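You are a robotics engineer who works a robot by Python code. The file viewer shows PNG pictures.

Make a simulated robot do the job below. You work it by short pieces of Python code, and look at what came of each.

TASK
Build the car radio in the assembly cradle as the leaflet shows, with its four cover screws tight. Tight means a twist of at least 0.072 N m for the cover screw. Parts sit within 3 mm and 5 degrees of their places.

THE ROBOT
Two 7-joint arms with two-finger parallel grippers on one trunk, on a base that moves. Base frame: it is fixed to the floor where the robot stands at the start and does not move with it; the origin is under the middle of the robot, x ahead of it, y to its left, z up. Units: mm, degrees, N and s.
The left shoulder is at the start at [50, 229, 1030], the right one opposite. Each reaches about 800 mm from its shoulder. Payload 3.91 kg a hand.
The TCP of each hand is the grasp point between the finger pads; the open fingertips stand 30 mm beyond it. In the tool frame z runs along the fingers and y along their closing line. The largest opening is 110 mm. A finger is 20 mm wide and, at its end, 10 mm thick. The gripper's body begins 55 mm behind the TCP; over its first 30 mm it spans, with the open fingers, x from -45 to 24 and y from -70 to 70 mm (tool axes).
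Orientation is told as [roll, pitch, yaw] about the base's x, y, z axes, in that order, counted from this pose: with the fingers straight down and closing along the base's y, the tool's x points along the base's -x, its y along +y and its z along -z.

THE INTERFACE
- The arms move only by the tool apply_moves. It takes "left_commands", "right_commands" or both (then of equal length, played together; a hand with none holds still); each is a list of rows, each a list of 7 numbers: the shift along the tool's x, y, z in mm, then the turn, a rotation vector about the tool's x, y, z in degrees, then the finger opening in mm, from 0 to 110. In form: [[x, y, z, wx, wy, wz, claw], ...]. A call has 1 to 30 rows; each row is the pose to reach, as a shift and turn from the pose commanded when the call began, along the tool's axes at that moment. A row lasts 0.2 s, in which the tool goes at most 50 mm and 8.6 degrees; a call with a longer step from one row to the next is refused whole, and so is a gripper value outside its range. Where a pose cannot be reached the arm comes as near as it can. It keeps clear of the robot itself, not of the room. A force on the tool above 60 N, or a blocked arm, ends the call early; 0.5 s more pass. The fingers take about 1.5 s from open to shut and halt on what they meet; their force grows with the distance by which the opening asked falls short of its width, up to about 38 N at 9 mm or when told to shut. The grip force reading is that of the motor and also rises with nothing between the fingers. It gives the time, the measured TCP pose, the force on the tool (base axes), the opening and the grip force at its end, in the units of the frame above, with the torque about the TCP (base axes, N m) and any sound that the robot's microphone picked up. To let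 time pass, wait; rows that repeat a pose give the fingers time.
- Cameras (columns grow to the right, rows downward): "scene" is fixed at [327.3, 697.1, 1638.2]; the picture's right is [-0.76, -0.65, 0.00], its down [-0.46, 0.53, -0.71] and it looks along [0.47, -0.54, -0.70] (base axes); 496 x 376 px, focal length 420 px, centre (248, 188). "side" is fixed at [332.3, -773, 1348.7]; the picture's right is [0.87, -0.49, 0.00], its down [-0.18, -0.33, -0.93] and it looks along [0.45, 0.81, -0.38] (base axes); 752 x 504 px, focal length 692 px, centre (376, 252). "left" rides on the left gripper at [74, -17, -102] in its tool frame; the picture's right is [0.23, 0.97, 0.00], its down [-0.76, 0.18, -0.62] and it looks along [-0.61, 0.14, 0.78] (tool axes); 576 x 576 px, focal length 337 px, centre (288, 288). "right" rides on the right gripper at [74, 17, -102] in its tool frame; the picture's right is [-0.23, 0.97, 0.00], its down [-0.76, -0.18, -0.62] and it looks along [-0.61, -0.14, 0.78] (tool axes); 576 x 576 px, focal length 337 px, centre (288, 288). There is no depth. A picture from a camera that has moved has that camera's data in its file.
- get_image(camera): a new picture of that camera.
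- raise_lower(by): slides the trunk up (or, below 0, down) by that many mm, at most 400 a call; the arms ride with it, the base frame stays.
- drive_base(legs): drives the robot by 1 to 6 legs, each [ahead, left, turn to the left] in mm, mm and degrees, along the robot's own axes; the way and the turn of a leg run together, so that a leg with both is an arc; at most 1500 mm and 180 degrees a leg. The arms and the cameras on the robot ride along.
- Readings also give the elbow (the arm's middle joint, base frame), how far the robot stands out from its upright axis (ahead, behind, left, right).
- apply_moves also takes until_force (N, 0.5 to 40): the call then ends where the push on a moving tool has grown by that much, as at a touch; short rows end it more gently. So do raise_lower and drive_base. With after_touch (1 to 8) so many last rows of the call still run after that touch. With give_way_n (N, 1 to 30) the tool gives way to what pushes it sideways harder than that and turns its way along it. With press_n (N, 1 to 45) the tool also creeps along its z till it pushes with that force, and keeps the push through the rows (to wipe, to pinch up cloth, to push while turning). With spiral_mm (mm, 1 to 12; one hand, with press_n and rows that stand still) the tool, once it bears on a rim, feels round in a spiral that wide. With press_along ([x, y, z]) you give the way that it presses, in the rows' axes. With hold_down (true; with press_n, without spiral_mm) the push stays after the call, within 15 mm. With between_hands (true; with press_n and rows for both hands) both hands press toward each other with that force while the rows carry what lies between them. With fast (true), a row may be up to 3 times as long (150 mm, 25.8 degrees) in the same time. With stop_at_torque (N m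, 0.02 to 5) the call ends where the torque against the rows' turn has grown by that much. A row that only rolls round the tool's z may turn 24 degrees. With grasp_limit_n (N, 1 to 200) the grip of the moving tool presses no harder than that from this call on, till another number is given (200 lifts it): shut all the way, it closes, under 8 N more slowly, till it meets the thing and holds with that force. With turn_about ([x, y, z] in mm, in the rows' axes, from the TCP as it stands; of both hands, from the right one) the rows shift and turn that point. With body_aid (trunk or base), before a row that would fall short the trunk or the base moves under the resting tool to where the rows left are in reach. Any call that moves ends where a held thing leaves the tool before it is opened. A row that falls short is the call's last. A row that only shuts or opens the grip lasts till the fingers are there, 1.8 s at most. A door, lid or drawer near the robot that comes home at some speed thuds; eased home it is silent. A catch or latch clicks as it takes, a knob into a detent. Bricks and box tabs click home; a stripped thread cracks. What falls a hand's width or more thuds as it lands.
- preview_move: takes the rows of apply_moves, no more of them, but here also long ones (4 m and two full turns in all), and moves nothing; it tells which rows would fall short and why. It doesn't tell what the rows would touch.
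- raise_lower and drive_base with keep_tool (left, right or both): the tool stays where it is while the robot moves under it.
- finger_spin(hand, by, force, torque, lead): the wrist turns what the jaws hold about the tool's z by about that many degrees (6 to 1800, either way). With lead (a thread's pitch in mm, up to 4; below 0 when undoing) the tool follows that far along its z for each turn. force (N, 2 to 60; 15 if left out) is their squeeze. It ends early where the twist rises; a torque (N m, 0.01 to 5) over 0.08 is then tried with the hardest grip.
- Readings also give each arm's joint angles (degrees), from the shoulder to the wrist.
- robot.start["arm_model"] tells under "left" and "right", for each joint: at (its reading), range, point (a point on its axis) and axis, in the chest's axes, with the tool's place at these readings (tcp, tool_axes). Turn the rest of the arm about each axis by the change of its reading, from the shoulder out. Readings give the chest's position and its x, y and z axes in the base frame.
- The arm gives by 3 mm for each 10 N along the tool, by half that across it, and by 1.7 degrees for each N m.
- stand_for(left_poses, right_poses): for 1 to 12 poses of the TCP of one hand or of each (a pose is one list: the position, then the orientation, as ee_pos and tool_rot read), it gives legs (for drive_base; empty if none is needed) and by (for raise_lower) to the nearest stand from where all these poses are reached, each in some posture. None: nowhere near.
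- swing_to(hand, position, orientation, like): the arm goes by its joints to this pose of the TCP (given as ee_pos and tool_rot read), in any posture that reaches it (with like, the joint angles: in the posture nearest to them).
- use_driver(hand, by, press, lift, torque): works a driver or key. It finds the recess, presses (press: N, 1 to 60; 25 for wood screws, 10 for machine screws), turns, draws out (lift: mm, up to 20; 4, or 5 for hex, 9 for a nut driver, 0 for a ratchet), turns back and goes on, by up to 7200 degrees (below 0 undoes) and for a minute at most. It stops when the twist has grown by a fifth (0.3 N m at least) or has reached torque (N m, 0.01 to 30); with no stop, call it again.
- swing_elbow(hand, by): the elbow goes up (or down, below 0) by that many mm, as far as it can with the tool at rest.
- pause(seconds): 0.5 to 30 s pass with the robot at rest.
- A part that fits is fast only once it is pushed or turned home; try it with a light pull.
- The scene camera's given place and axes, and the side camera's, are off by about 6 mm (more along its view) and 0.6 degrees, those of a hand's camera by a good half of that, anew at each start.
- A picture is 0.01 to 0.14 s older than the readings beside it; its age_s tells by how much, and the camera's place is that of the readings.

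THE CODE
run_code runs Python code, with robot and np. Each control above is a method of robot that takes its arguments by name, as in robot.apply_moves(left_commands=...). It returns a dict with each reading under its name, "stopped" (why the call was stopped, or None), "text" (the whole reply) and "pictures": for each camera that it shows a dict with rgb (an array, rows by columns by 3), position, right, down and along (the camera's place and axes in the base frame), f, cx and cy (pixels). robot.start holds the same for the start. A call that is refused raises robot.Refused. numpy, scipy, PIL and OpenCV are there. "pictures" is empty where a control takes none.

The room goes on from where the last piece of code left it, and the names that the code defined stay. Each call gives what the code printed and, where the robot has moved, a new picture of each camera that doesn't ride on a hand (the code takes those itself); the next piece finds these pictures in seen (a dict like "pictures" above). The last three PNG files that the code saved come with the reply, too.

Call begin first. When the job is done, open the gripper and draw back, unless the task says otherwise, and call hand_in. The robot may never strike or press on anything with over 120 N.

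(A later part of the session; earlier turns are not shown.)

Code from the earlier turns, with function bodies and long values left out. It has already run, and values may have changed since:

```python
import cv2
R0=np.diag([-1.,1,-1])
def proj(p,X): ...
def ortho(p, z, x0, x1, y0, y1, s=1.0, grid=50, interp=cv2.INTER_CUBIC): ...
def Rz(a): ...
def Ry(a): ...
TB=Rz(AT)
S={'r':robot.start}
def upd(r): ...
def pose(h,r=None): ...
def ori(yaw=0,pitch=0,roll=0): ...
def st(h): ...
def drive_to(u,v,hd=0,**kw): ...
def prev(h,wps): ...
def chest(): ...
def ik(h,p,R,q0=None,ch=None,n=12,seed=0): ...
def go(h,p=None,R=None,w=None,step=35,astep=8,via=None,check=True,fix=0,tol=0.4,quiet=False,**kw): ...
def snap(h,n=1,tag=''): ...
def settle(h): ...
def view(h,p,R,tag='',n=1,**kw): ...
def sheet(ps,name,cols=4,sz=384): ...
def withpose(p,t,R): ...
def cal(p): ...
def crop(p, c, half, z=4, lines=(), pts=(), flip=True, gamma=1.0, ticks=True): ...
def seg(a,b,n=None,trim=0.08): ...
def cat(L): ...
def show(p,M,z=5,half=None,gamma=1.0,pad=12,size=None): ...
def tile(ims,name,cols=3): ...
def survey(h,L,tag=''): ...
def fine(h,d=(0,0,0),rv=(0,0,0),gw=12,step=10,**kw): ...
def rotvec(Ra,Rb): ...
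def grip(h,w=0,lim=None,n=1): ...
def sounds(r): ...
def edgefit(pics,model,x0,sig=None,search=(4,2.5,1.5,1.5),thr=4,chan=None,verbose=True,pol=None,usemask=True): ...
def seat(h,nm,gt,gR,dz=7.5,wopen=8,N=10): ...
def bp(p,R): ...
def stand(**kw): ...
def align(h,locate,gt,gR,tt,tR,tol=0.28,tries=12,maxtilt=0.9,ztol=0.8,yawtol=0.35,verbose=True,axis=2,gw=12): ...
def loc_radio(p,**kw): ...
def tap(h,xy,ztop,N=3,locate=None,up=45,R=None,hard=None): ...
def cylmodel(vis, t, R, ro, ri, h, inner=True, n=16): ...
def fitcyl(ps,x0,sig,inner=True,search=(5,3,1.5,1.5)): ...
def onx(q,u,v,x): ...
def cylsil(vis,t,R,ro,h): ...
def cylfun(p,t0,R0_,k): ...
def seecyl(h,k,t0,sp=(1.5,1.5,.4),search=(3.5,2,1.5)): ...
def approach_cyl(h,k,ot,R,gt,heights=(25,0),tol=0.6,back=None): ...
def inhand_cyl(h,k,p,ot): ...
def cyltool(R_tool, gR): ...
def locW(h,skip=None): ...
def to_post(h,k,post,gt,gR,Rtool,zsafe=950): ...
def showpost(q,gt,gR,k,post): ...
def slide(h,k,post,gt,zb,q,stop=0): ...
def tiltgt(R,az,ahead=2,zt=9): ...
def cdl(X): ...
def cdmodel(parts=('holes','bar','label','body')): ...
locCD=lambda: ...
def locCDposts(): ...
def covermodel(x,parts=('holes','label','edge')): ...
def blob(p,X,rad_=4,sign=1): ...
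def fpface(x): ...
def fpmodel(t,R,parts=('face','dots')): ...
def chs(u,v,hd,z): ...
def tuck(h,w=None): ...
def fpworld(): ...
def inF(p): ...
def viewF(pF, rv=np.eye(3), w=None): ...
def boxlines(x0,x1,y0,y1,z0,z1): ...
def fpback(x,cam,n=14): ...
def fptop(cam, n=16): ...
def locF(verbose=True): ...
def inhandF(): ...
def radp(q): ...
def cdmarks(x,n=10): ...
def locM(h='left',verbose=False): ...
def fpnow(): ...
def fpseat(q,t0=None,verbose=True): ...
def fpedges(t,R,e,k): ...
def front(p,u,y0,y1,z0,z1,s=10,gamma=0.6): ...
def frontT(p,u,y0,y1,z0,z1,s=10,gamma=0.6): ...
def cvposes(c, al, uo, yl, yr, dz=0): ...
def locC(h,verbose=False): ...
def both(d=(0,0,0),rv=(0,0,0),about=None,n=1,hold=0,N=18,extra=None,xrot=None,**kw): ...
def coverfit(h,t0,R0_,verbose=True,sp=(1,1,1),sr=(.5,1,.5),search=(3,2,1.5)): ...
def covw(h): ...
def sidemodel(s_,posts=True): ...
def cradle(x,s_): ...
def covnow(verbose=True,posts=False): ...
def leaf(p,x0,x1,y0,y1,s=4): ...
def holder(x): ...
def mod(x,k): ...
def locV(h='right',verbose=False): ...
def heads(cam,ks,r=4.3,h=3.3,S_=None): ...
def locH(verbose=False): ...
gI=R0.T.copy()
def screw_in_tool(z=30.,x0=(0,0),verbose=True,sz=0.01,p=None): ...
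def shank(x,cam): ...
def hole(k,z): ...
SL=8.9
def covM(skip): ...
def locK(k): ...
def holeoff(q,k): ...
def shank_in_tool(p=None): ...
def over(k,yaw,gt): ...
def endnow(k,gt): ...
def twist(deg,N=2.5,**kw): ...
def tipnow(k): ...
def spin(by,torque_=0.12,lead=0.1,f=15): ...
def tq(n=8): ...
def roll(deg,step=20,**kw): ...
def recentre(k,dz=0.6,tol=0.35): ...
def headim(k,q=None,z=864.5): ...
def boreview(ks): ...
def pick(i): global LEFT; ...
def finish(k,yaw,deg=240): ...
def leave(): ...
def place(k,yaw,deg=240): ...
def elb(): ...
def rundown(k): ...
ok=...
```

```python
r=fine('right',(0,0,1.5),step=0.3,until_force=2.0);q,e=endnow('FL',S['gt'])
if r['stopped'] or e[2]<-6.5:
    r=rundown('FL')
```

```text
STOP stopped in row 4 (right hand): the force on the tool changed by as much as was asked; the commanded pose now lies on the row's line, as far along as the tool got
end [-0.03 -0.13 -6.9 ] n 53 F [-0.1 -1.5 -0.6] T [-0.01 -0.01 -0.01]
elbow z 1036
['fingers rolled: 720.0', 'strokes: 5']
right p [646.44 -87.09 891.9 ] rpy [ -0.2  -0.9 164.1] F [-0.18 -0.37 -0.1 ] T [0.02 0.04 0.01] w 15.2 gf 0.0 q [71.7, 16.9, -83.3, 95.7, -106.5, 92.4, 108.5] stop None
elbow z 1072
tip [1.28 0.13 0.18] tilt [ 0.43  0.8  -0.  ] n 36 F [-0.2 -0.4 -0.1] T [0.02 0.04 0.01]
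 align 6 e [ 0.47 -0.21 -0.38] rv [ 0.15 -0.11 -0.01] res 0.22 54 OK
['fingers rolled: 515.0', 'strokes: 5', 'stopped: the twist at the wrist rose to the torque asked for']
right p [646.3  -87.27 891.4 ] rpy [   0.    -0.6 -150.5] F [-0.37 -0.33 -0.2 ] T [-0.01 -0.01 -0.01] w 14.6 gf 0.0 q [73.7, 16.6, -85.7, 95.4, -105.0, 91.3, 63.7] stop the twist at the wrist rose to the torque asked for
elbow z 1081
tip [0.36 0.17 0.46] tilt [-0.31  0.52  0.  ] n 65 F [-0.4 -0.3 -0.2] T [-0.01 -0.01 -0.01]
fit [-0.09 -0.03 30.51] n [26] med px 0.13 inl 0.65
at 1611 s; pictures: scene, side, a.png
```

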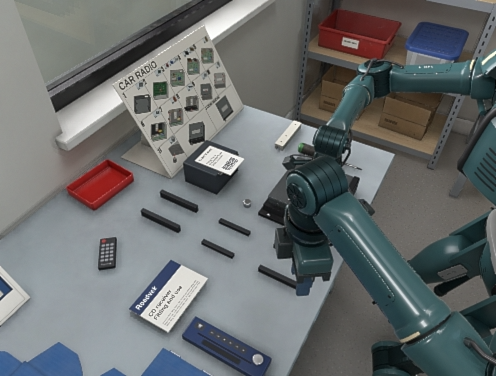

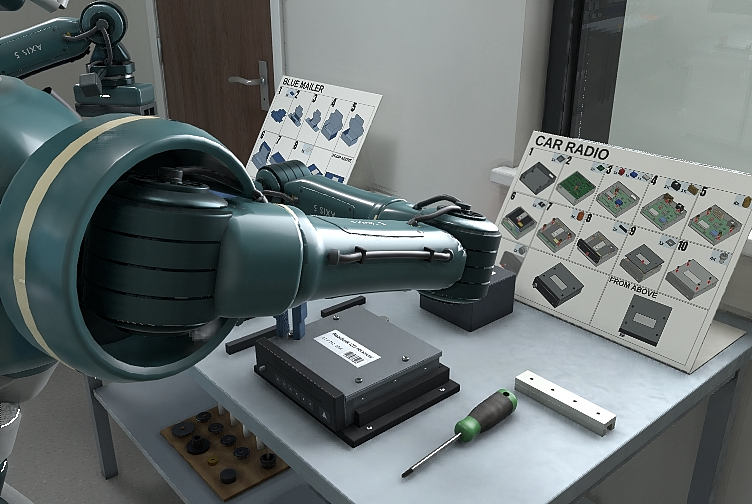

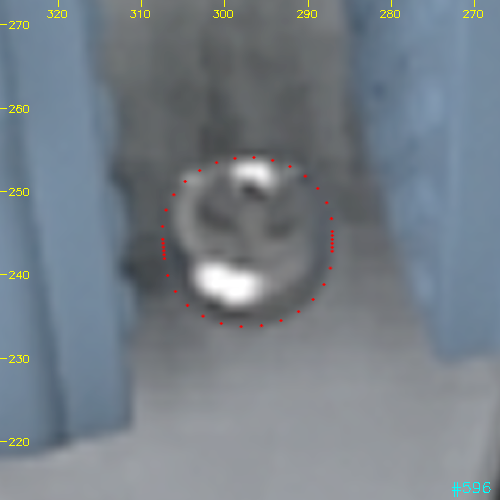

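```python
fine('right',(0,0,2));leave()
go('right',[720,-300,960],ori(-20),w=100)
PD=survey('right',[([780,-362,816],0,0,0,200),([780,-362,816],-90,0,0,200),([640,-357,806],-90,0,0,190),([700,-360,812],-180,0,0,230)])
PD=[cal(p) for p in PD]+[cal(i) for i in (402,403,404)]
tile([ortho(p,815,600,850,-395,-330,4.2,10) for p in PD[:5]],'a',5)
tile([crop(PD[0],proj(PD[0],[770,-362,816]),90,4.2,gamma=.7),crop(PD[1],proj(PD[1],[780,-362,816]),120,3.15,gamma=.7)],'b')
```

```text
right p [646.69 -87.35 894.4 ] rpy [   0.    -0.6 -150.5] F [ 0.   0.  -0.9] T [0.01 0.02 0.01] w 20.4 gf 0.0 q [73.9, 16.6, -85.5, 95.5, -104.9, 91.5, 63.7] stop None
right p [647.67 -87.03 924.1 ] rpy [-0.2  0.4 -5.5] F [0.14 0.18 0.  ] T [0.02 0.01 0.  ] w 20.4 gf 0.0 q [82.2, 17.0, -90.1, 96.6, -97.2, 88.7, -79.6] stop None
right p [ 716.28 -298.26  960.7 ] rpy [ -0.1   0.1 -20.1] F [0.39 0.43 0.  ] T [-0.02  0.01  0.  ] w 100.0 gf 0.0 q [84.4, 53.8, -85.7, 109.6, -93.1, 91.1, -89.0] stop None
597 [ 784.34 -366.97  901.9 ] [78.6, 57.2, -87.7, 94.0, -96.5, 83.3, -127.7]
598 [ 779.2  -366.65  901.2 ] [78.6, 57.6, -87.8, 95.4, -97.1, 83.3, -36.5]
599 [ 638.71 -364.74  881.8 ] [72.1, 70.3, -89.4, 126.8, -104.7, 80.5, -17.0]
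600 [ 706.93 -358.81  925.1 ] [75.3, 64.8, -82.6, 114.0, -98.1, 87.0, 63.9]
at 1628 s; pictures: scene, side, a.png, b.png
```

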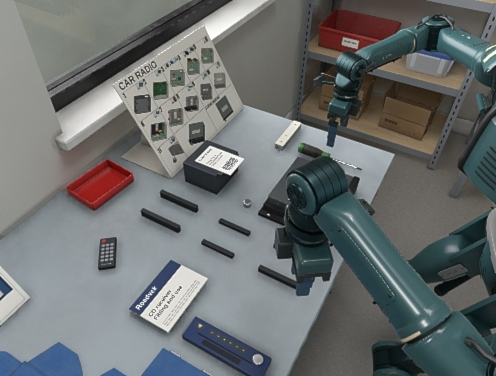

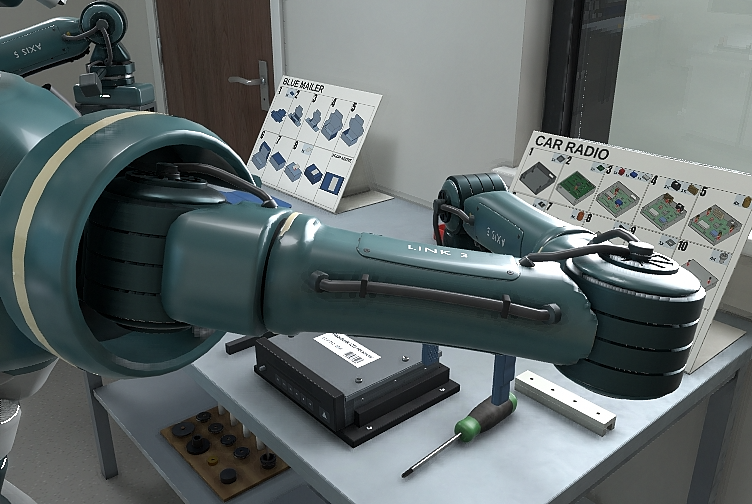

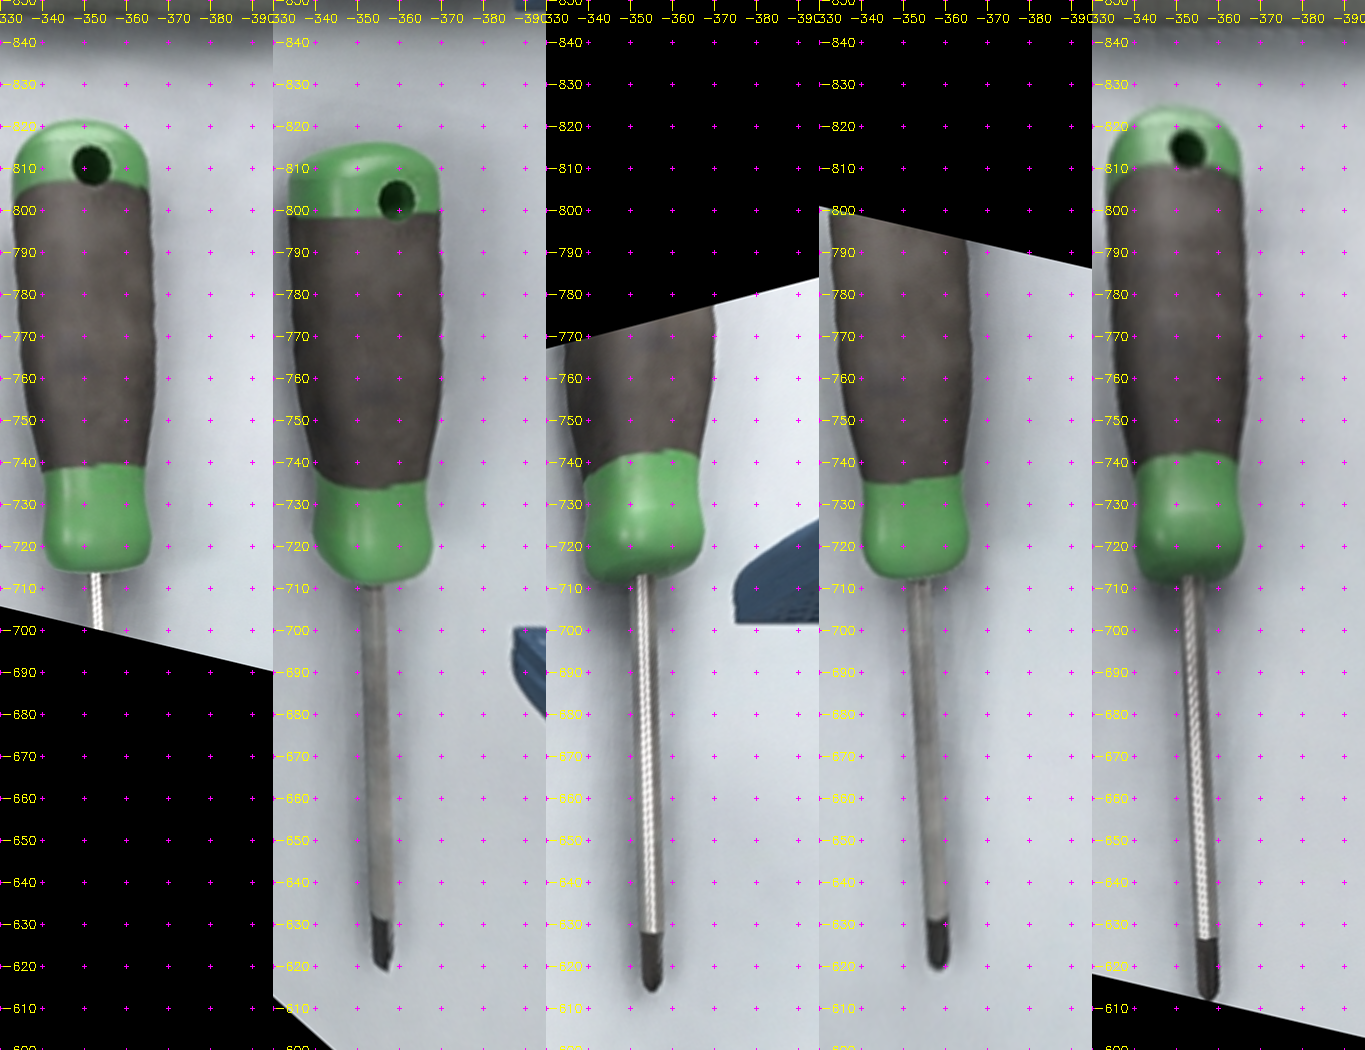

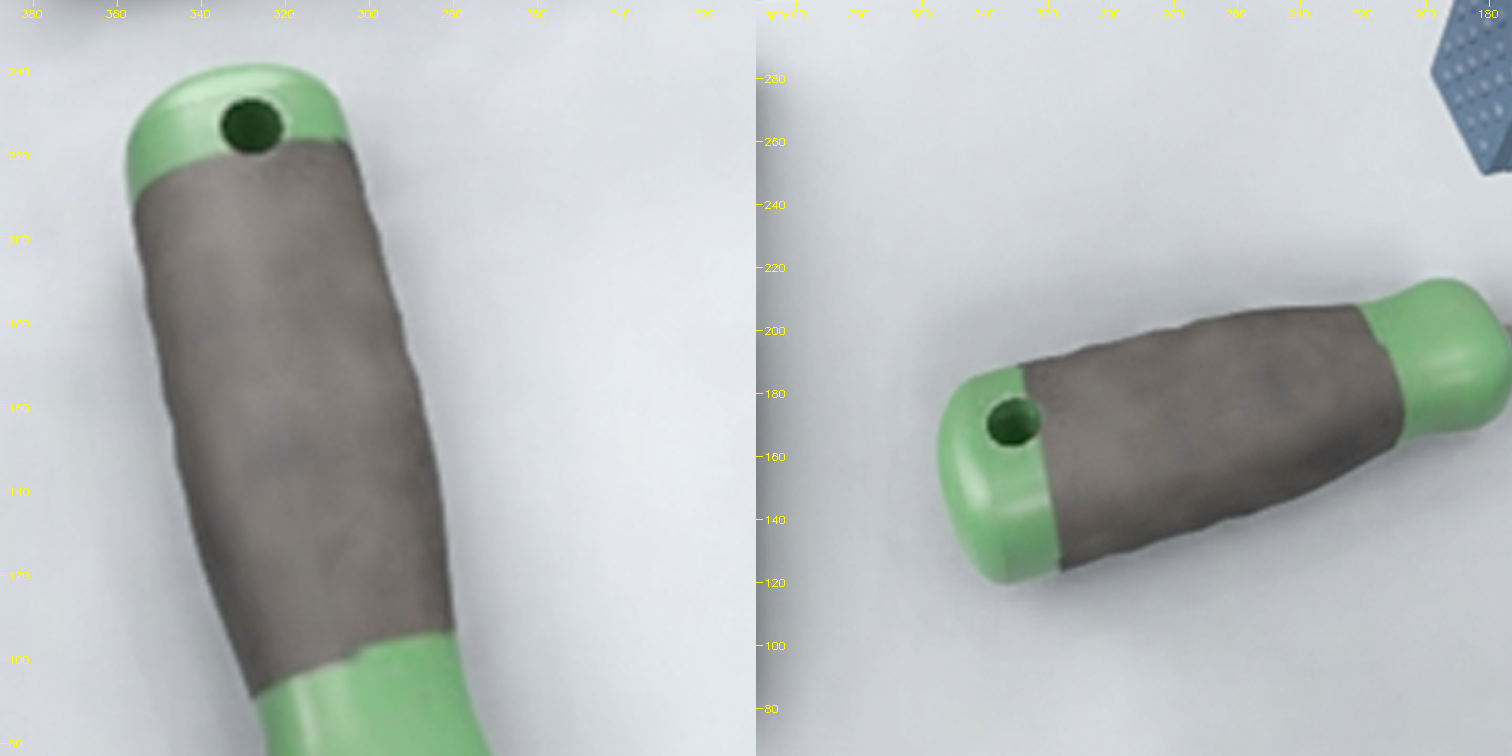

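```python
def shaftsil(a,b,r,cam,n=12):
    a=np.array(a,float);b=np.array(b,float);T=(b-a)/np.linalg.norm(b-a);v=a-cam;v=v-T*(v@T);nr=np.cross(T,v);nr/=np.linalg.norm(nr)
    return cat([seg(a+nr*r,b+nr*r,n,0),seg(b-nr*r,a-nr*r,n,0)])
PS=[PD[i] for i in (1,2,3,4,5,6)]
def mod(x,k):
    M=shaftsil([708,x[0],x[1]],[624,x[2],x[3]],x[4],PS[k]['position'],16);return M[0]+x[5+3*k:8+3*k],M[1]
xd=edgefit(PS,mod,np.r_[-353.5,816.5,-357.5,817,2.6,np.zeros(18)],sig=np.r_[3,4,3,4,1,[0.6]*18],search=(4,2,1.5),thr=8)
A=np.array([708,xd[0],xd[1]]);B=np.array([624,xd[2],xd[3]]);DA=(B-A)/np.linalg.norm(B-A);print(DA,np.degrees(np.arctan2(-DA[1],-DA[0])),np.degrees(np.arcsin(DA[2])))
ims=[]
for k,p in enumerate(PS):
    o=xd[5+3*k:8+3*k];ims.append(crop(p,proj(p,B+o),20,6,pts=[B+o+DA*s for s in (-5,0,5,8,10)]))
tile(ims,'a',6)
tile([crop(p,proj(p,A-DA*60),110,3.3,pts=[A-DA*s for s in (5,30,60,90,110)]) for p in PD[:2]],'b')
```

```text
fit [-353.78  817.68 -358.01  812.18    2.14   -0.01    0.27   -0.06   -0.01    0.58   -0.31   -0.03    0.53    0.06    0.01   -0.26    0.06    0.02   -0.67
    0.23    0.03   -0.48   -0.07] n [24, 30, 21, 31, 15, 21] med px 0.18 inl 0.88
[-1.   -0.05 -0.07] 2.880893745370422 -3.743860258753572
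at 1628 s; pictures: a.png, b.png
```

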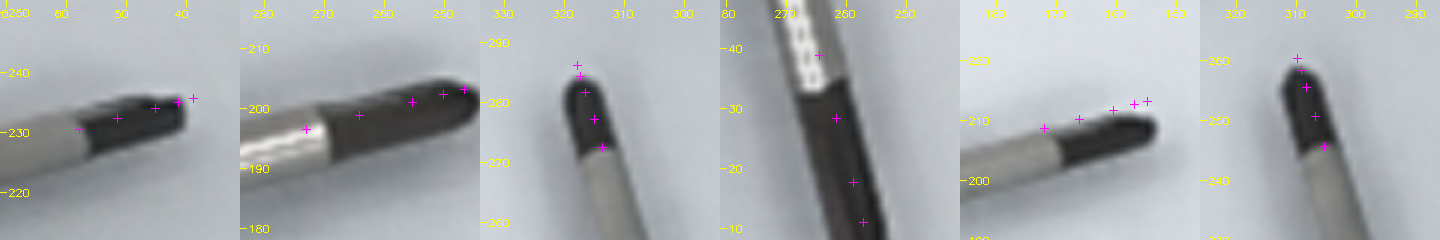

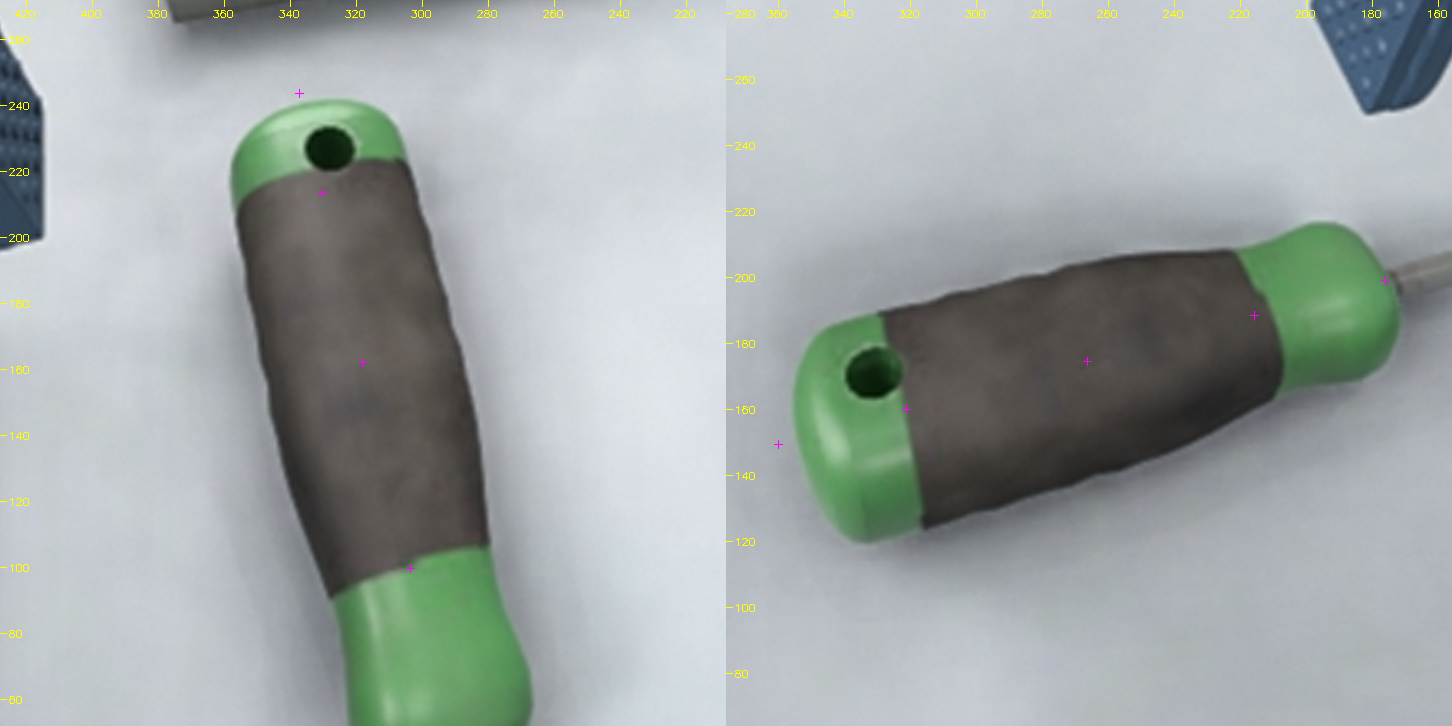

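```python
DG=np.array([760,-350.7,816.5]);DYAW=3.0
go('right',DG+[0,0,90],ori(-90),w=52);go('right',DG+[0,0,70],ori(DYAW));settle('right')
q=cal(snap('right'));print(q['t'])
r=fine('right',DG+[0,0,17.3]-q['t'],rotvec(q['R'],ori(DYAW)),step=5,until_force=3);st('right')
pa=cal(snap('right',2));print(pa['t'])
if not r['stopped']:
    grip('right',0,200,2);pb=cal(snap('right',2));DPICK=(pb['t'].copy(),pb['R'].copy())
    r=fine('right',(0,0,12),step=3);sounds(r)
    r=fine('right',(0,0,90),step=15);sounds(r);st('right');pc=cal(snap('right',2))
    sheet([pa,pb,pc],'a',3,500)
```

```text
right p [ 760.16 -350.77  906.8 ] rpy [ -0.1   0.1 -90.2] F [ 0.39 -0.59  0.2 ] T [ 0.04 -0.01  0.02] w 52.0 gf 0.0 q [77.6, 57.7, -86.2, 99.9, -97.5, 84.6, -32.2] stop None
right p [ 760.42 -352.05  886.5 ] rpy [0.  0.1 3.1] F [-0.02  0.41  0.3 ] T [0.04 0.02 0.  ] w 52.0 gf 0.2 q [78.7, 57.6, -90.7, 99.7, -97.8, 81.1, -125.2] stop None
[ 759.03 -351.4   886.92]
right p [ 759.73 -350.89  832.6 ] rpy [-0.1  0.1  2.8] F [ 0.35 -0.79  0.8 ] T [-0.01  0.   -0.01] w 52.0 gf 0.0 q [73.2, 55.3, -92.6, 95.7, -101.4, 74.9, -125.6] stop None
[ 759.6  -351.28  833.5 ]
right p [ 759.77 -350.69  832.5 ] rpy [ 0.  -0.1  2.9] F [-0.35 -0.74  0.  ] T [-0.   -0.02  0.01] w 32.6 gf 37.8 q [73.2, 55.4, -92.5, 95.9, -101.6, 74.8, -125.5] stop None
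[]
[]
right p [ 760.3  -351.62  935.7 ] rpy [ 0.  -0.1  2.9] F [-0.41 -0.02 -1.7 ] T [ 0.01 -0.03  0.  ] w 32.6 gf 37.9 q [82.4, 58.5, -86.7, 101.4, -94.6, 87.6, -124.9] stop None
at 1640 s; pictures: scene, side, a.png
```

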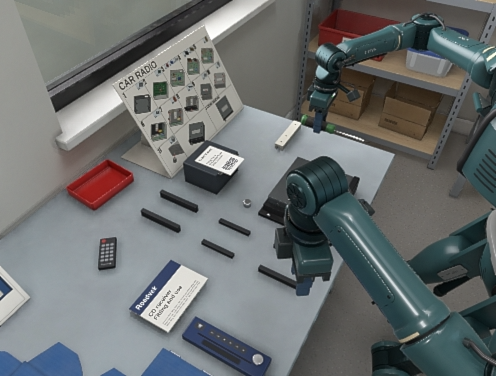

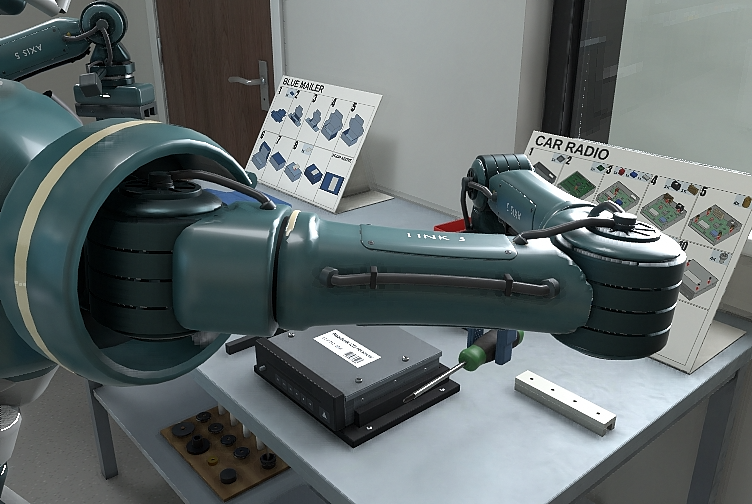

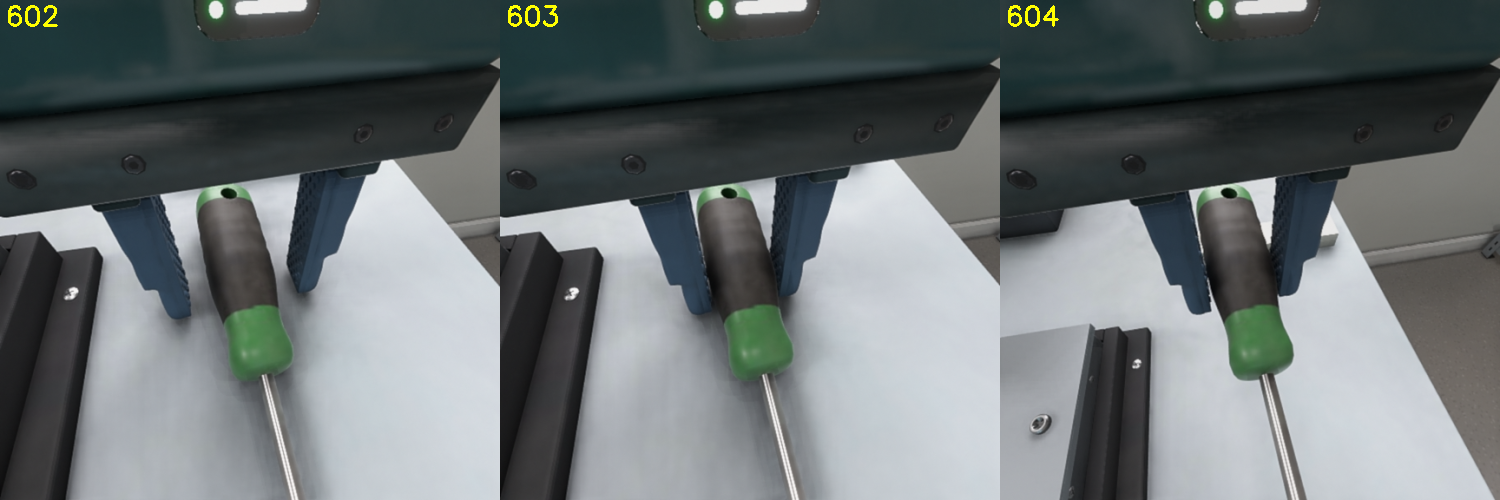

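```python
gDt=np.array([0,0,17.]);gDR=np.eye(3)
ch=chs(200,-150,-20,1230)
def hand_poses(c,az,dip,sgn,xL=-44):
    # driver points to azimuth az (table), dipping by dip; the right hand comes from above
    RD=Rz(az+180)@Ry(-dip)@R0
    tR=np.array(c,float)-RD@gDt
    zL=RD[:,0];xLv=sgn*RD[:,1];RL=np.c_[xLv,np.cross(zL,xLv),zL]
    return RD,(tR,RD),(np.array(c,float)+zL*xL,RL)
for az in (-110,-130,-150):
  for dip in (35,45):
    for sgn in (1,-1):
        RD,pr_,pl_=hand_poses([640,-300,1080],az,dip,sgn)
        sr=ik('right',*pr_,q0=[70,40,-70,100,-90,70,-150],ch=ch,n=1);sl=ik('left',*pl_,q0=[70,40,-70,100,-80,60,-30*sgn],ch=ch,n=1)
        print(az,dip,sgn,RD[:,0].round(2),[np.round(a).astype(int).tolist() for a,b in sr],[np.round(a).astype(int).tolist() for a,b in sl])
```

```text
-110 35 1 [-0.28 -0.77 -0.57] [] [[64, 41, -58, 102, -73, 63, -131]]
-110 35 -1 [-0.28 -0.77 -0.57] [] [[73, 44, -71, 102, -65, 55, 46]]
-110 45 1 [-0.24 -0.66 -0.71] [] [[72, 38, -63, 101, -78, 69, -123]]
-110 45 -1 [-0.24 -0.66 -0.71] [] [[80, 41, -73, 101, -72, 63, 55]]
-130 35 1 [-0.53 -0.63 -0.57] [] [[66, 30, -55, 83, -64, 83, -152]]
-130 35 -1 [-0.53 -0.63 -0.57] [] [[75, 34, -70, 83, -54, 75, 23]]
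-130 45 1 [-0.45 -0.54 -0.71] [] [[73, 30, -61, 85, -69, 84, -147]]
-130 45 -1 [-0.45 -0.54 -0.71] [] [[82, 33, -75, 85, -59, 77, 30]]
-150 35 1 [-0.71 -0.41 -0.57] [[90, 32, -86, 113, -108, 64, -145]] [[71, 18, -54, 62, -64, 103, -170]]
-150 35 -1 [-0.71 -0.41 -0.57] [[90, 32, -86, 113, -108, 64, -145]] [[79, 21, -71, 62, -51, 96, 5]]
-150 45 1 [-0.61 -0.35 -0.71] [[85, 36, -85, 119, -120, 56, -140]] [[76, 19, -62, 67, -66, 100, -167]]
-150 45 -1 [-0.61 -0.35 -0.71] [[85, 36, -85, 119, -120, 56, -140]] [[83, 22, -75, 67, -56, 94, 9]]
at 1640 s; pictures: none, as the robot has not moved
```

```python
go('right',[700,-380,1030],ori(10))
drive_to(200,-150,-20)
upd(robot.raise_lower(by=float(1225-chest()[0][2])));print(chest()[0]);st('left');st('right')
RD,pr_,pl_=hand_poses([640,-300,1080],-150,45,-1)
go('right',*pr_,via=[([600,-400,1090],ori(10))])
zL=pl_[1][:,2]
go('left',[720,-30,1130],ori(70),w=56)
prev('left',[(pl_[0]-zL*90,pl_[1]),(pl_[0],pl_[1])])
```

```text
right p [ 698.99 -377.41 1029.7 ] rpy [ 0.   0.  10.4] F [ 0.    0.51 -1.  ] T [ 0.01 -0.01  0.05] w 32.6 gf 38.3 q [90.0, 68.4, -80.0, 116.1, -85.6, 98.9, -127.3] stop None
base [ 199.24 -146.16  -19.2 ] None
[ 199.33 -148.73 1227.4 ]
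left p [ 712.29   22.45 1134.6 ] rpy [-0.   0.2  1.2] F [ 0.33 -0.37 -0.1 ] T [-0.01 -0.01 -0.01] w 30.2 gf 0.0 q [89.8, 64.8, -71.6, 104.5, -85.2, 107.8, -119.1] stop None
right p [ 472.16 -566.91 1085.7 ] rpy [  0.    0.1 -23.9] F [-0.35 -0.74 -0.5 ] T [0.02 0.01 0.02] w 32.6 gf 38.5 q [89.2, 68.5, -79.6, 116.2, -85.9, 98.8, -127.2] stop None
right p [ 630.74 -303.56 1091.5 ] rpy [ -0.2 -45.2  30.1] F [ 0.39 -0.59 -1.4 ] T [0.02 0.03 0.  ] w 32.6 gf 38.0 q [78.5, 36.1, -77.9, 119.3, -121.5, 61.5, -142.7] stop None
left p [ 720.68  -29.02 1128.9 ] rpy [ 0.3  0.  70. ] F [-0.86  0.79  0.4 ] T [-0.02 -0.01 -0.06] w 55.9 gf 0.0 q [89.2, 56.1, -72.2, 101.3, -86.8, 107.0, -45.3] stop None
every row is in reach
at 1651 s; pictures: scene, side
```

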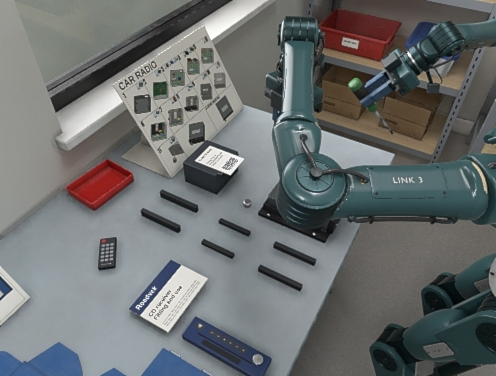

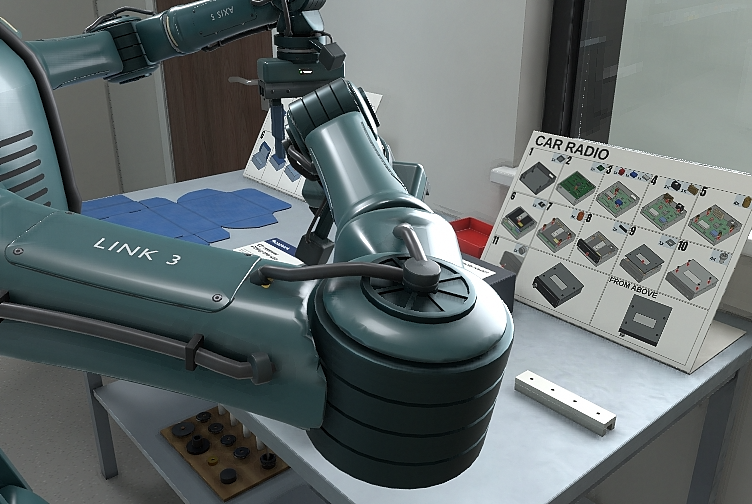

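```python
def drvworld():
    qs=[cal(snap('right')) for i in range(1)];q=qs[0];return q['t']+q['R']@gDt,q['R']
cD,RD=drvworld()
def leftpose(xL,cD=None,RD_=None):
    zL=RD_[:,0];xLv=-RD_[:,1];return cD+zL*xL,np.c_[xLv,np.cross(zL,xLv),zL]
t,R=leftpose(-112,cD,RD)
go('left',t,R,via=[(t-R[:,2]*30+[0,30,20],R)]);settle('left')
pl=cal(snap('left',2));pr=cal(snap('right',2))
def drvlines(c,R_):
    L=[[c+R_@[x,0,0] for x in (-57,144)]]
    for x in (-48,-10): L.append([c+R_@[x,y,z] for y,z in [(16,16),(16,-16),(-16,-16),(-16,16),(16,16)]])
    return L
tile([crop(pl,(288,200),170,2.2,lines=drvlines(cD,RD)),crop(pr,(288,200),200,1.87,lines=drvlines(cD,RD))],'a')
```

```text
left p [ 705.91 -258.12 1159.6 ] rpy [ 44.8   0.3 119.8] F [-0.06 -0.29 -0.2 ] T [ 0.01 -0.01 -0.02] w 55.9 gf 0.0 q [93.6, 20.2, -82.1, 54.6, -47.0, 101.1, 2.0] stop None
at 1654 s; pictures: scene, side, a.png
```

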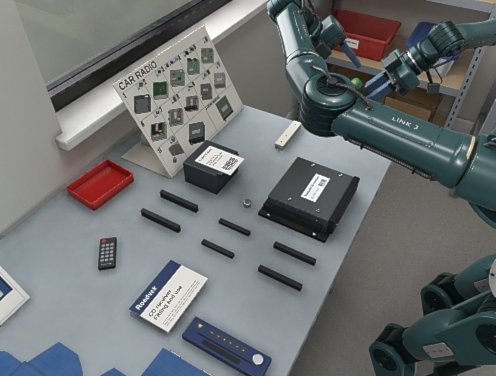

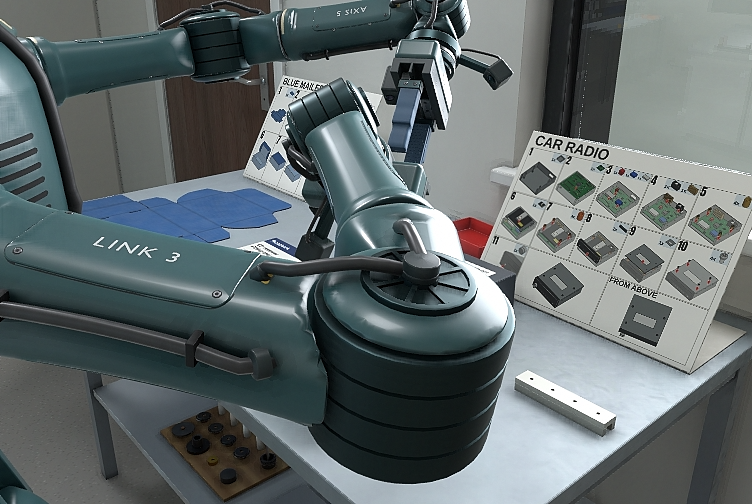

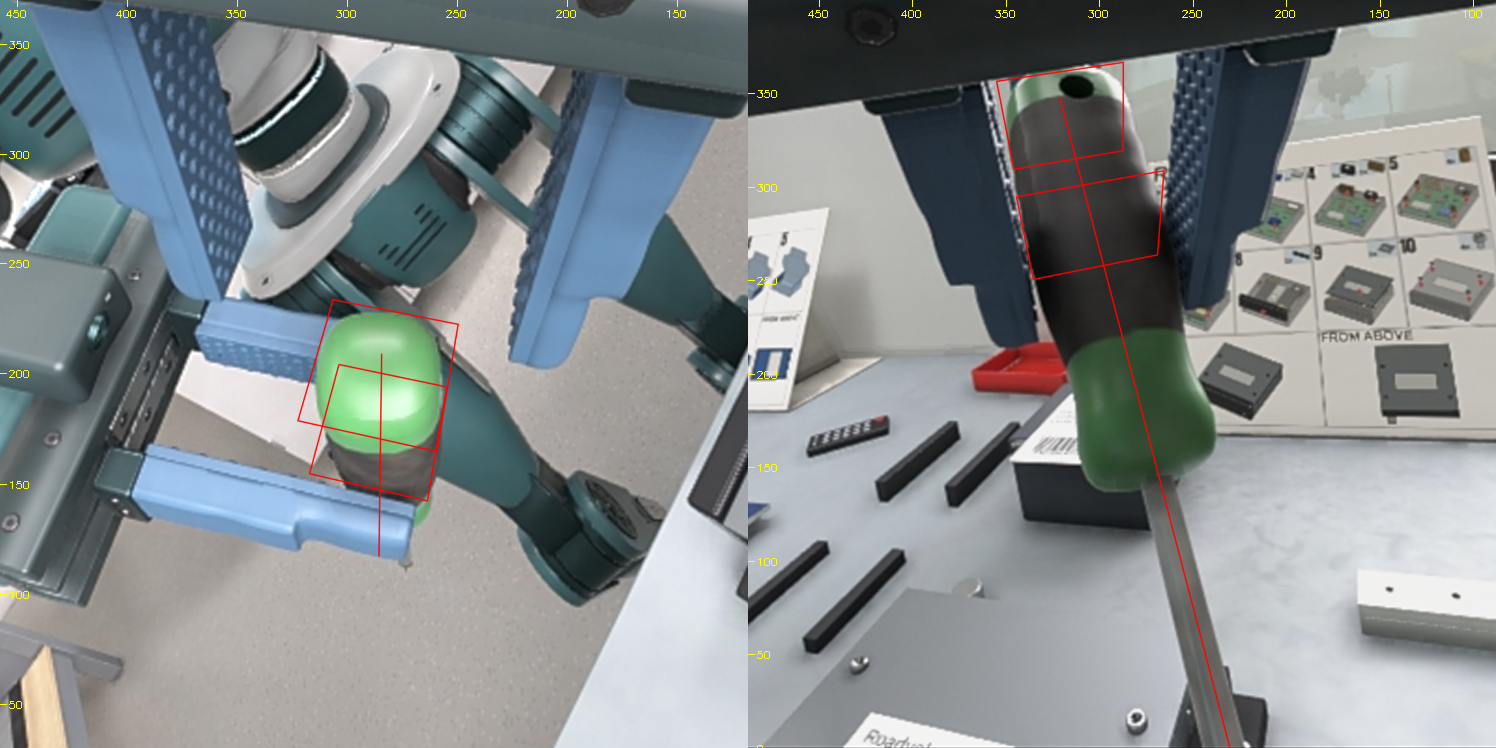

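```python
t,R=leftpose(-95,cD,RD)
pl2=cal(view('left',t-RD[:,1]*70,R,n=2,via=[(pose('left')[0]-RD[:,1]*70,R)]))
def inD(q): return withpose(q,RD.T@(q['t']-cD),RD.T@q['R'])
def planeimg(q,x0,x1,z0,z1,s=6):
    xx=x0+(np.arange(int((x1-x0)*s))+.5)/s;zz=z0+(np.arange(int((z1-z0)*s))+.5)/s
    X=np.stack([np.repeat(xx[None],len(zz),0),np.zeros((len(zz),len(xx))),np.repeat(zz[:,None],len(xx),1)],-1)
    uv=proj(q,X).astype(np.float32);im=np.ascontiguousarray(cv2.remap(q['rgb'],uv[...,0]-.5,uv[...,1]-.5,cv2.INTER_CUBIC))
    for x in range(int(np.ceil(x0/20)*20),int(x1),20):
        cv2.putText(im,str(x),(int((x-x0)*s)-8,12),0,0.4,(255,255,0),1)
        for z in range(-30,31,10): cv2.drawMarker(im,(int((x-x0)*s),int((z-z0)*s)),(255,0,255) if z else (255,0,0),cv2.MARKER_CROSS,6,1)
    return im
tile([planeimg(inD(pl2),-90,160,-35,35),planeimg(inD(pl),-90,160,-35,35)],'a',1);print(inD(pl2)['position'])
tile([crop(pl2,(288,220),170,2.2,lines=drvlines(cD,RD))],'b')
```

```text
Traceback (most recent call last):
  File "code183", line 2, in <module>
    pl2=cal(view('left',t-RD[:,1]*70,R,n=2,via=[(pose('left')[0]-RD[:,1]*70,R)]))
            ~~~~^^^^^^^^^^^^^^^^^^^^^^^^^^^^^^^^^^^^^^^^^^^^^^^^^^^^^^^^^^^^^^^^
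  File "code12", line 6, in view
    r=go(h,p,R,quiet=True,**kw)
  File "code7", line 20, in go
    if 'fall short' in t and 'no row' not in t.lower(): raise RuntimeError(t)
                                                        ^^^^^^^^^^^^^^^^^^^^^
RuntimeError: left hand would fall short: row 2, 3 (row 2: the arm is stretched; short by 12.0 mm and 0.0 degrees; no clear posture reaches the last pose from here; it does with the base 100.0 mm ahead and 0.0 to the left; it does with the tool turned by [3.0, -26.0, 15.0] degrees about the base axes; with body_aid the robot looks for a place from which the rows are in reach)
at 1654 s; pictures: scene, side
```

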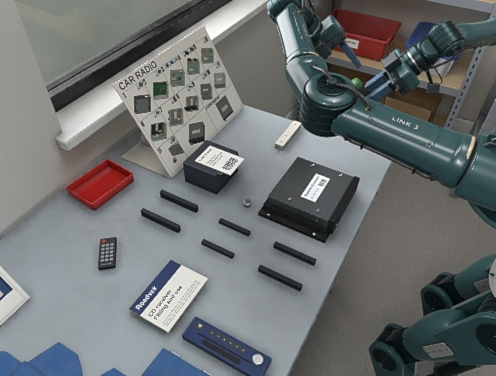

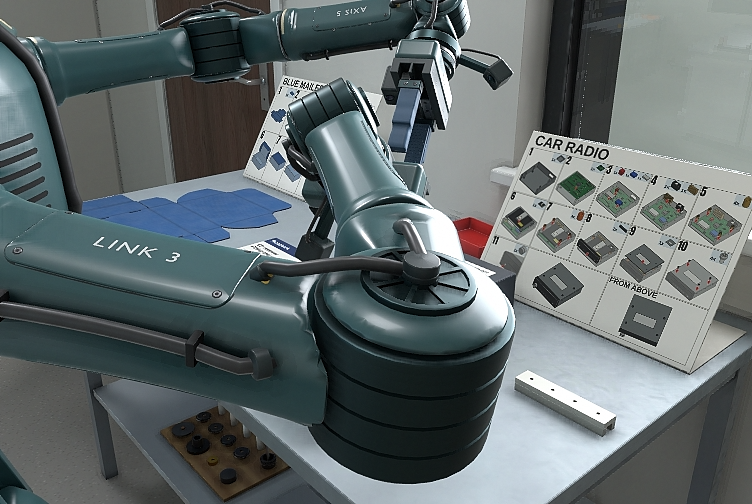

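```python
def inD(q): return withpose(q,RD.T@(q['t']-cD),RD.T@q['R'])
def planeimg(q,x0,x1,z0,z1,s=6):
    xx=x0+(np.arange(int((x1-x0)*s))+.5)/s;zz=z0+(np.arange(int((z1-z0)*s))+.5)/s
    X=np.stack([np.repeat(xx[None],len(zz),0),np.zeros((len(zz),len(xx))),np.repeat(zz[:,None],len(xx),1)],-1)
    uv=proj(q,X).astype(np.float32);im=np.ascontiguousarray(cv2.remap(q['rgb'],uv[...,0]-.5,uv[...,1]-.5,cv2.INTER_CUBIC))
    for x in range(int(np.ceil(x0/20)*20),int(x1),20):
        cv2.putText(im,str(x),(int((x-x0)*s)-8,12),0,0.4,(255,255,0),1)
        for z in range(-30,31,10): cv2.drawMarker(im,(int((x-x0)*s),int((z-z0)*s)),(255,0,255) if z else (255,0,0),cv2.MARKER_CROSS,6,1)
    return im
im0=planeimg(inD(pl),-90,160,-35,35)
fine('right',RD[:,1]*90,step=20);st('right')
cD,RD=drvworld();pl2=cal(snap('left',2))
tile([planeimg(inD(pl2),-90,160,-35,35),im0],'a',1);print(inD(pl2)['position'])
tile([crop(pl2,(288,220),170,2.2,lines=drvlines(cD,RD))],'b')
```

```text
right p [ 585.98 -225.06 1091.5 ] rpy [ -0.1 -45.   30. ] F [ 0.55  0.71 -1.9 ] T [ 0.03 -0.02 -0.02] w 32.7 gf 38.4 q [79.9, 24.8, -80.8, 126.3, -130.2, 71.3, -125.7] stop None
[-213.15 -164.65   14.44]
at 1656 s; pictures: scene, side, a.png, b.png
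```

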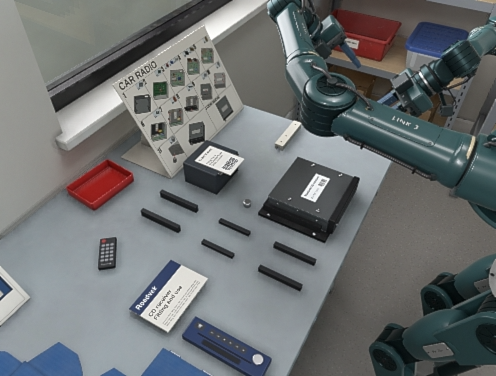

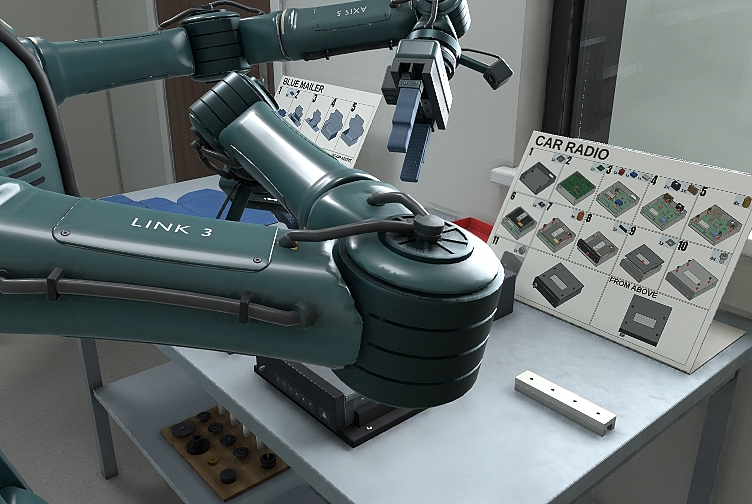

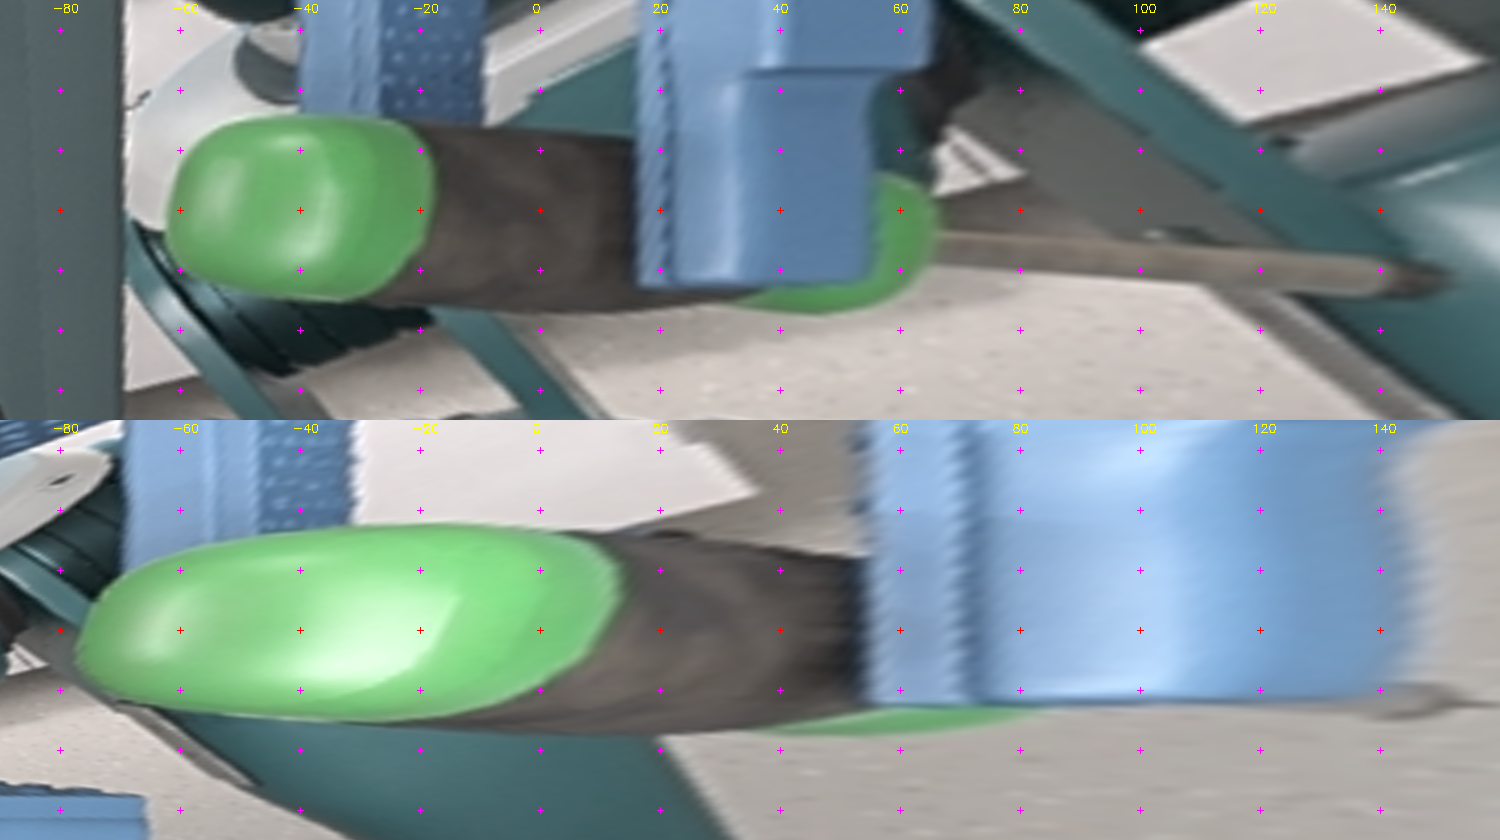

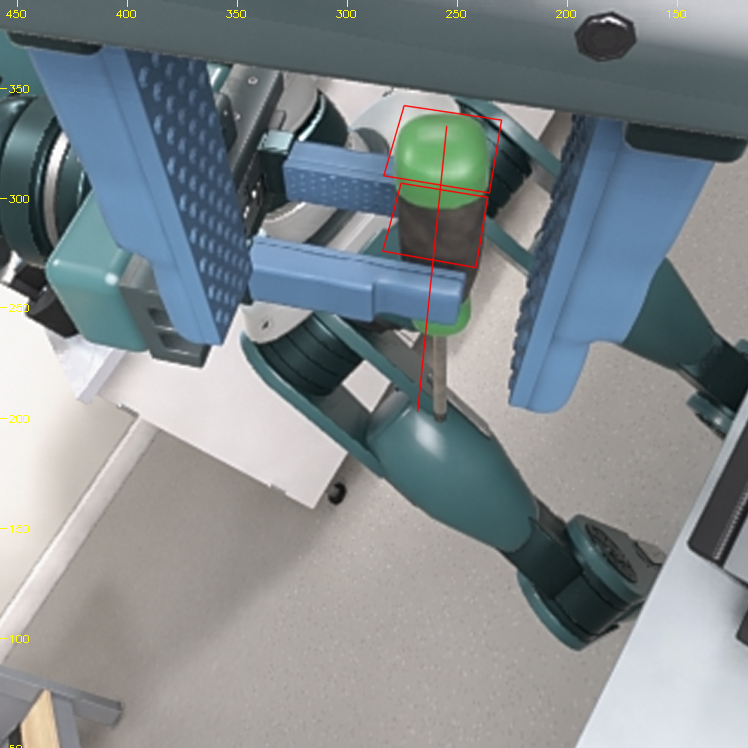

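```python
prt=withpose(snap('right',2),-gDt,np.eye(3));plD=inD(pl2)
def mod(x,k):
    f=lambda s:np.array([s,x[0]+x[1]*s/100,x[2]+x[3]*s/100])
    return shaftsil(f(52),f(76),x[4],prt['position'],14) if k==0 else shaftsil(f(70),f(135),x[4],plD['position'],14)
x=edgefit([prt,plD],mod,[0,0,1.9,6.5,2.7],sig=[.3,3,1,2,.5],search=(3,2,1.5),thr=6)
axD=np.array([100,x[1],x[3]]);axD/=np.linalg.norm(axD);oD=np.array([0,x[0],x[2]])
for s in (140,144,148,152): print(s,proj(plD,oD+axD*s))
tile([show(prt,mod(x,0),size=500,half=80),crop(plD,proj(plD,oD+axD*140),16,15.6,pts=[oD+axD*s for s in (135,140,145,150)])],'a')
yD=np.cross([0,0,1],axD);yD/=np.linalg.norm(yD);gDR=np.c_[axD,yD,np.cross(axD,yD)];gDt=gDt+oD;print(gDt,gDR)
```

```text
fit [ 0.02 -0.    1.89  6.69  3.01] n [28, 27] med px 0.06 inl 0.95
140 [258.07 202.6 ]
144 [258.07 201.03]
148 [258.08 199.49]
152 [258.08 197.97]
[ 0.    0.02 18.89] [[ 1.    0.   -0.07]
 [-0.    1.    0.  ]
 [ 0.07 -0.    1.  ]]
at 1656 s; pictures: a.png
```

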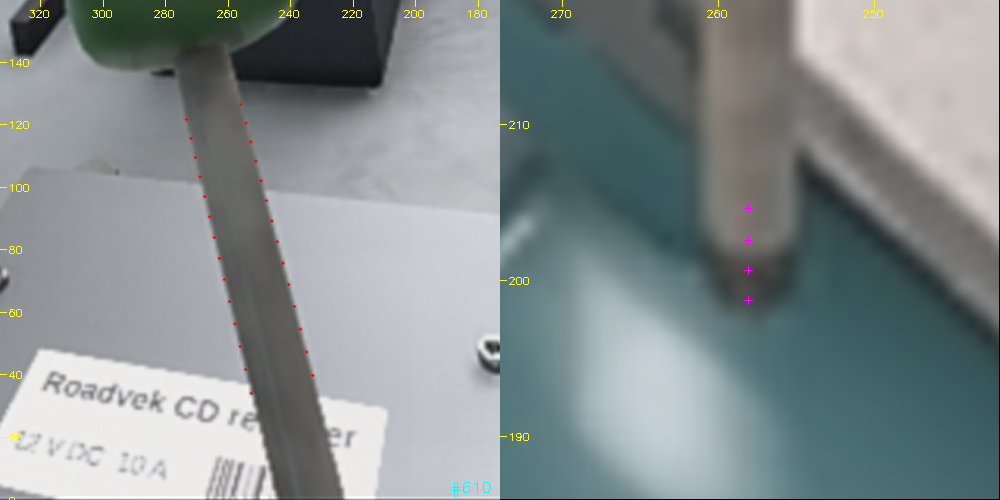

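```python
def drvworld():
    q=cal(snap('right'));return q['t']+q['R']@gDt,q['R']@gDR
fine('right',-RD[:,1]*50,step=20)
cD,RD=drvworld();t,R=leftpose(-108,cD,RD)
go('left',t,R,w=52);settle('left')
for xL in (-95,-62,-45):
    cD,RD=drvworld();ql=cal(snap('left'));t,R=leftpose(xL,cD,RD)
    r=fine('left',t-ql['t'],rotvec(ql['R'],R),step=6,until_force=3)
    if r['stopped']: break
cD,RD=drvworld();ql=cal(snap('left',2));print(RD.T@(ql['t']-cD),rotvec(ql['R'],leftpose(0,cD,RD)[1]));st('left');st('right')
pr=cal(snap('right',2))
tile([crop(ql,(288,220),150,2.5,lines=drvlines(cD,RD)),crop(pr,(288,220),170,2.2)],'a')
```

```text
left p [ 684.64 -224.96 1161.9 ] rpy [ 41.3  -0.1 120.3] F [ 0.67 -0.24 -0.6 ] T [-0.01 -0.02 -0.01] w 52.0 gf 0.0 q [94.7, 29.1, -83.8, 69.8, -47.4, 96.8, 6.7] stop None
[-44.25   0.81  -0.51] [ 0.1   0.29 -0.33]
left p [ 646.79 -247.73 1112.2 ] rpy [ 41.    0.3 120.3] F [0.22 0.06 0.6 ] T [-0.03 -0.04 -0.04] w 52.0 gf 0.1 q [89.9, 30.0, -85.2, 79.9, -50.7, 87.3, 9.9] stop None
right p [ 610.68 -268.5  1091.9 ] rpy [ -0.1 -45.   30. ] F [ 0.06 -0.22 -1.  ] T [ 0.05 -0.03  0.  ] w 32.7 gf 37.8 q [79.5, 31.8, -80.0, 122.9, -125.9, 64.9, -134.5] stop None
at 1662 s; pictures: scene, side, a.png
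```

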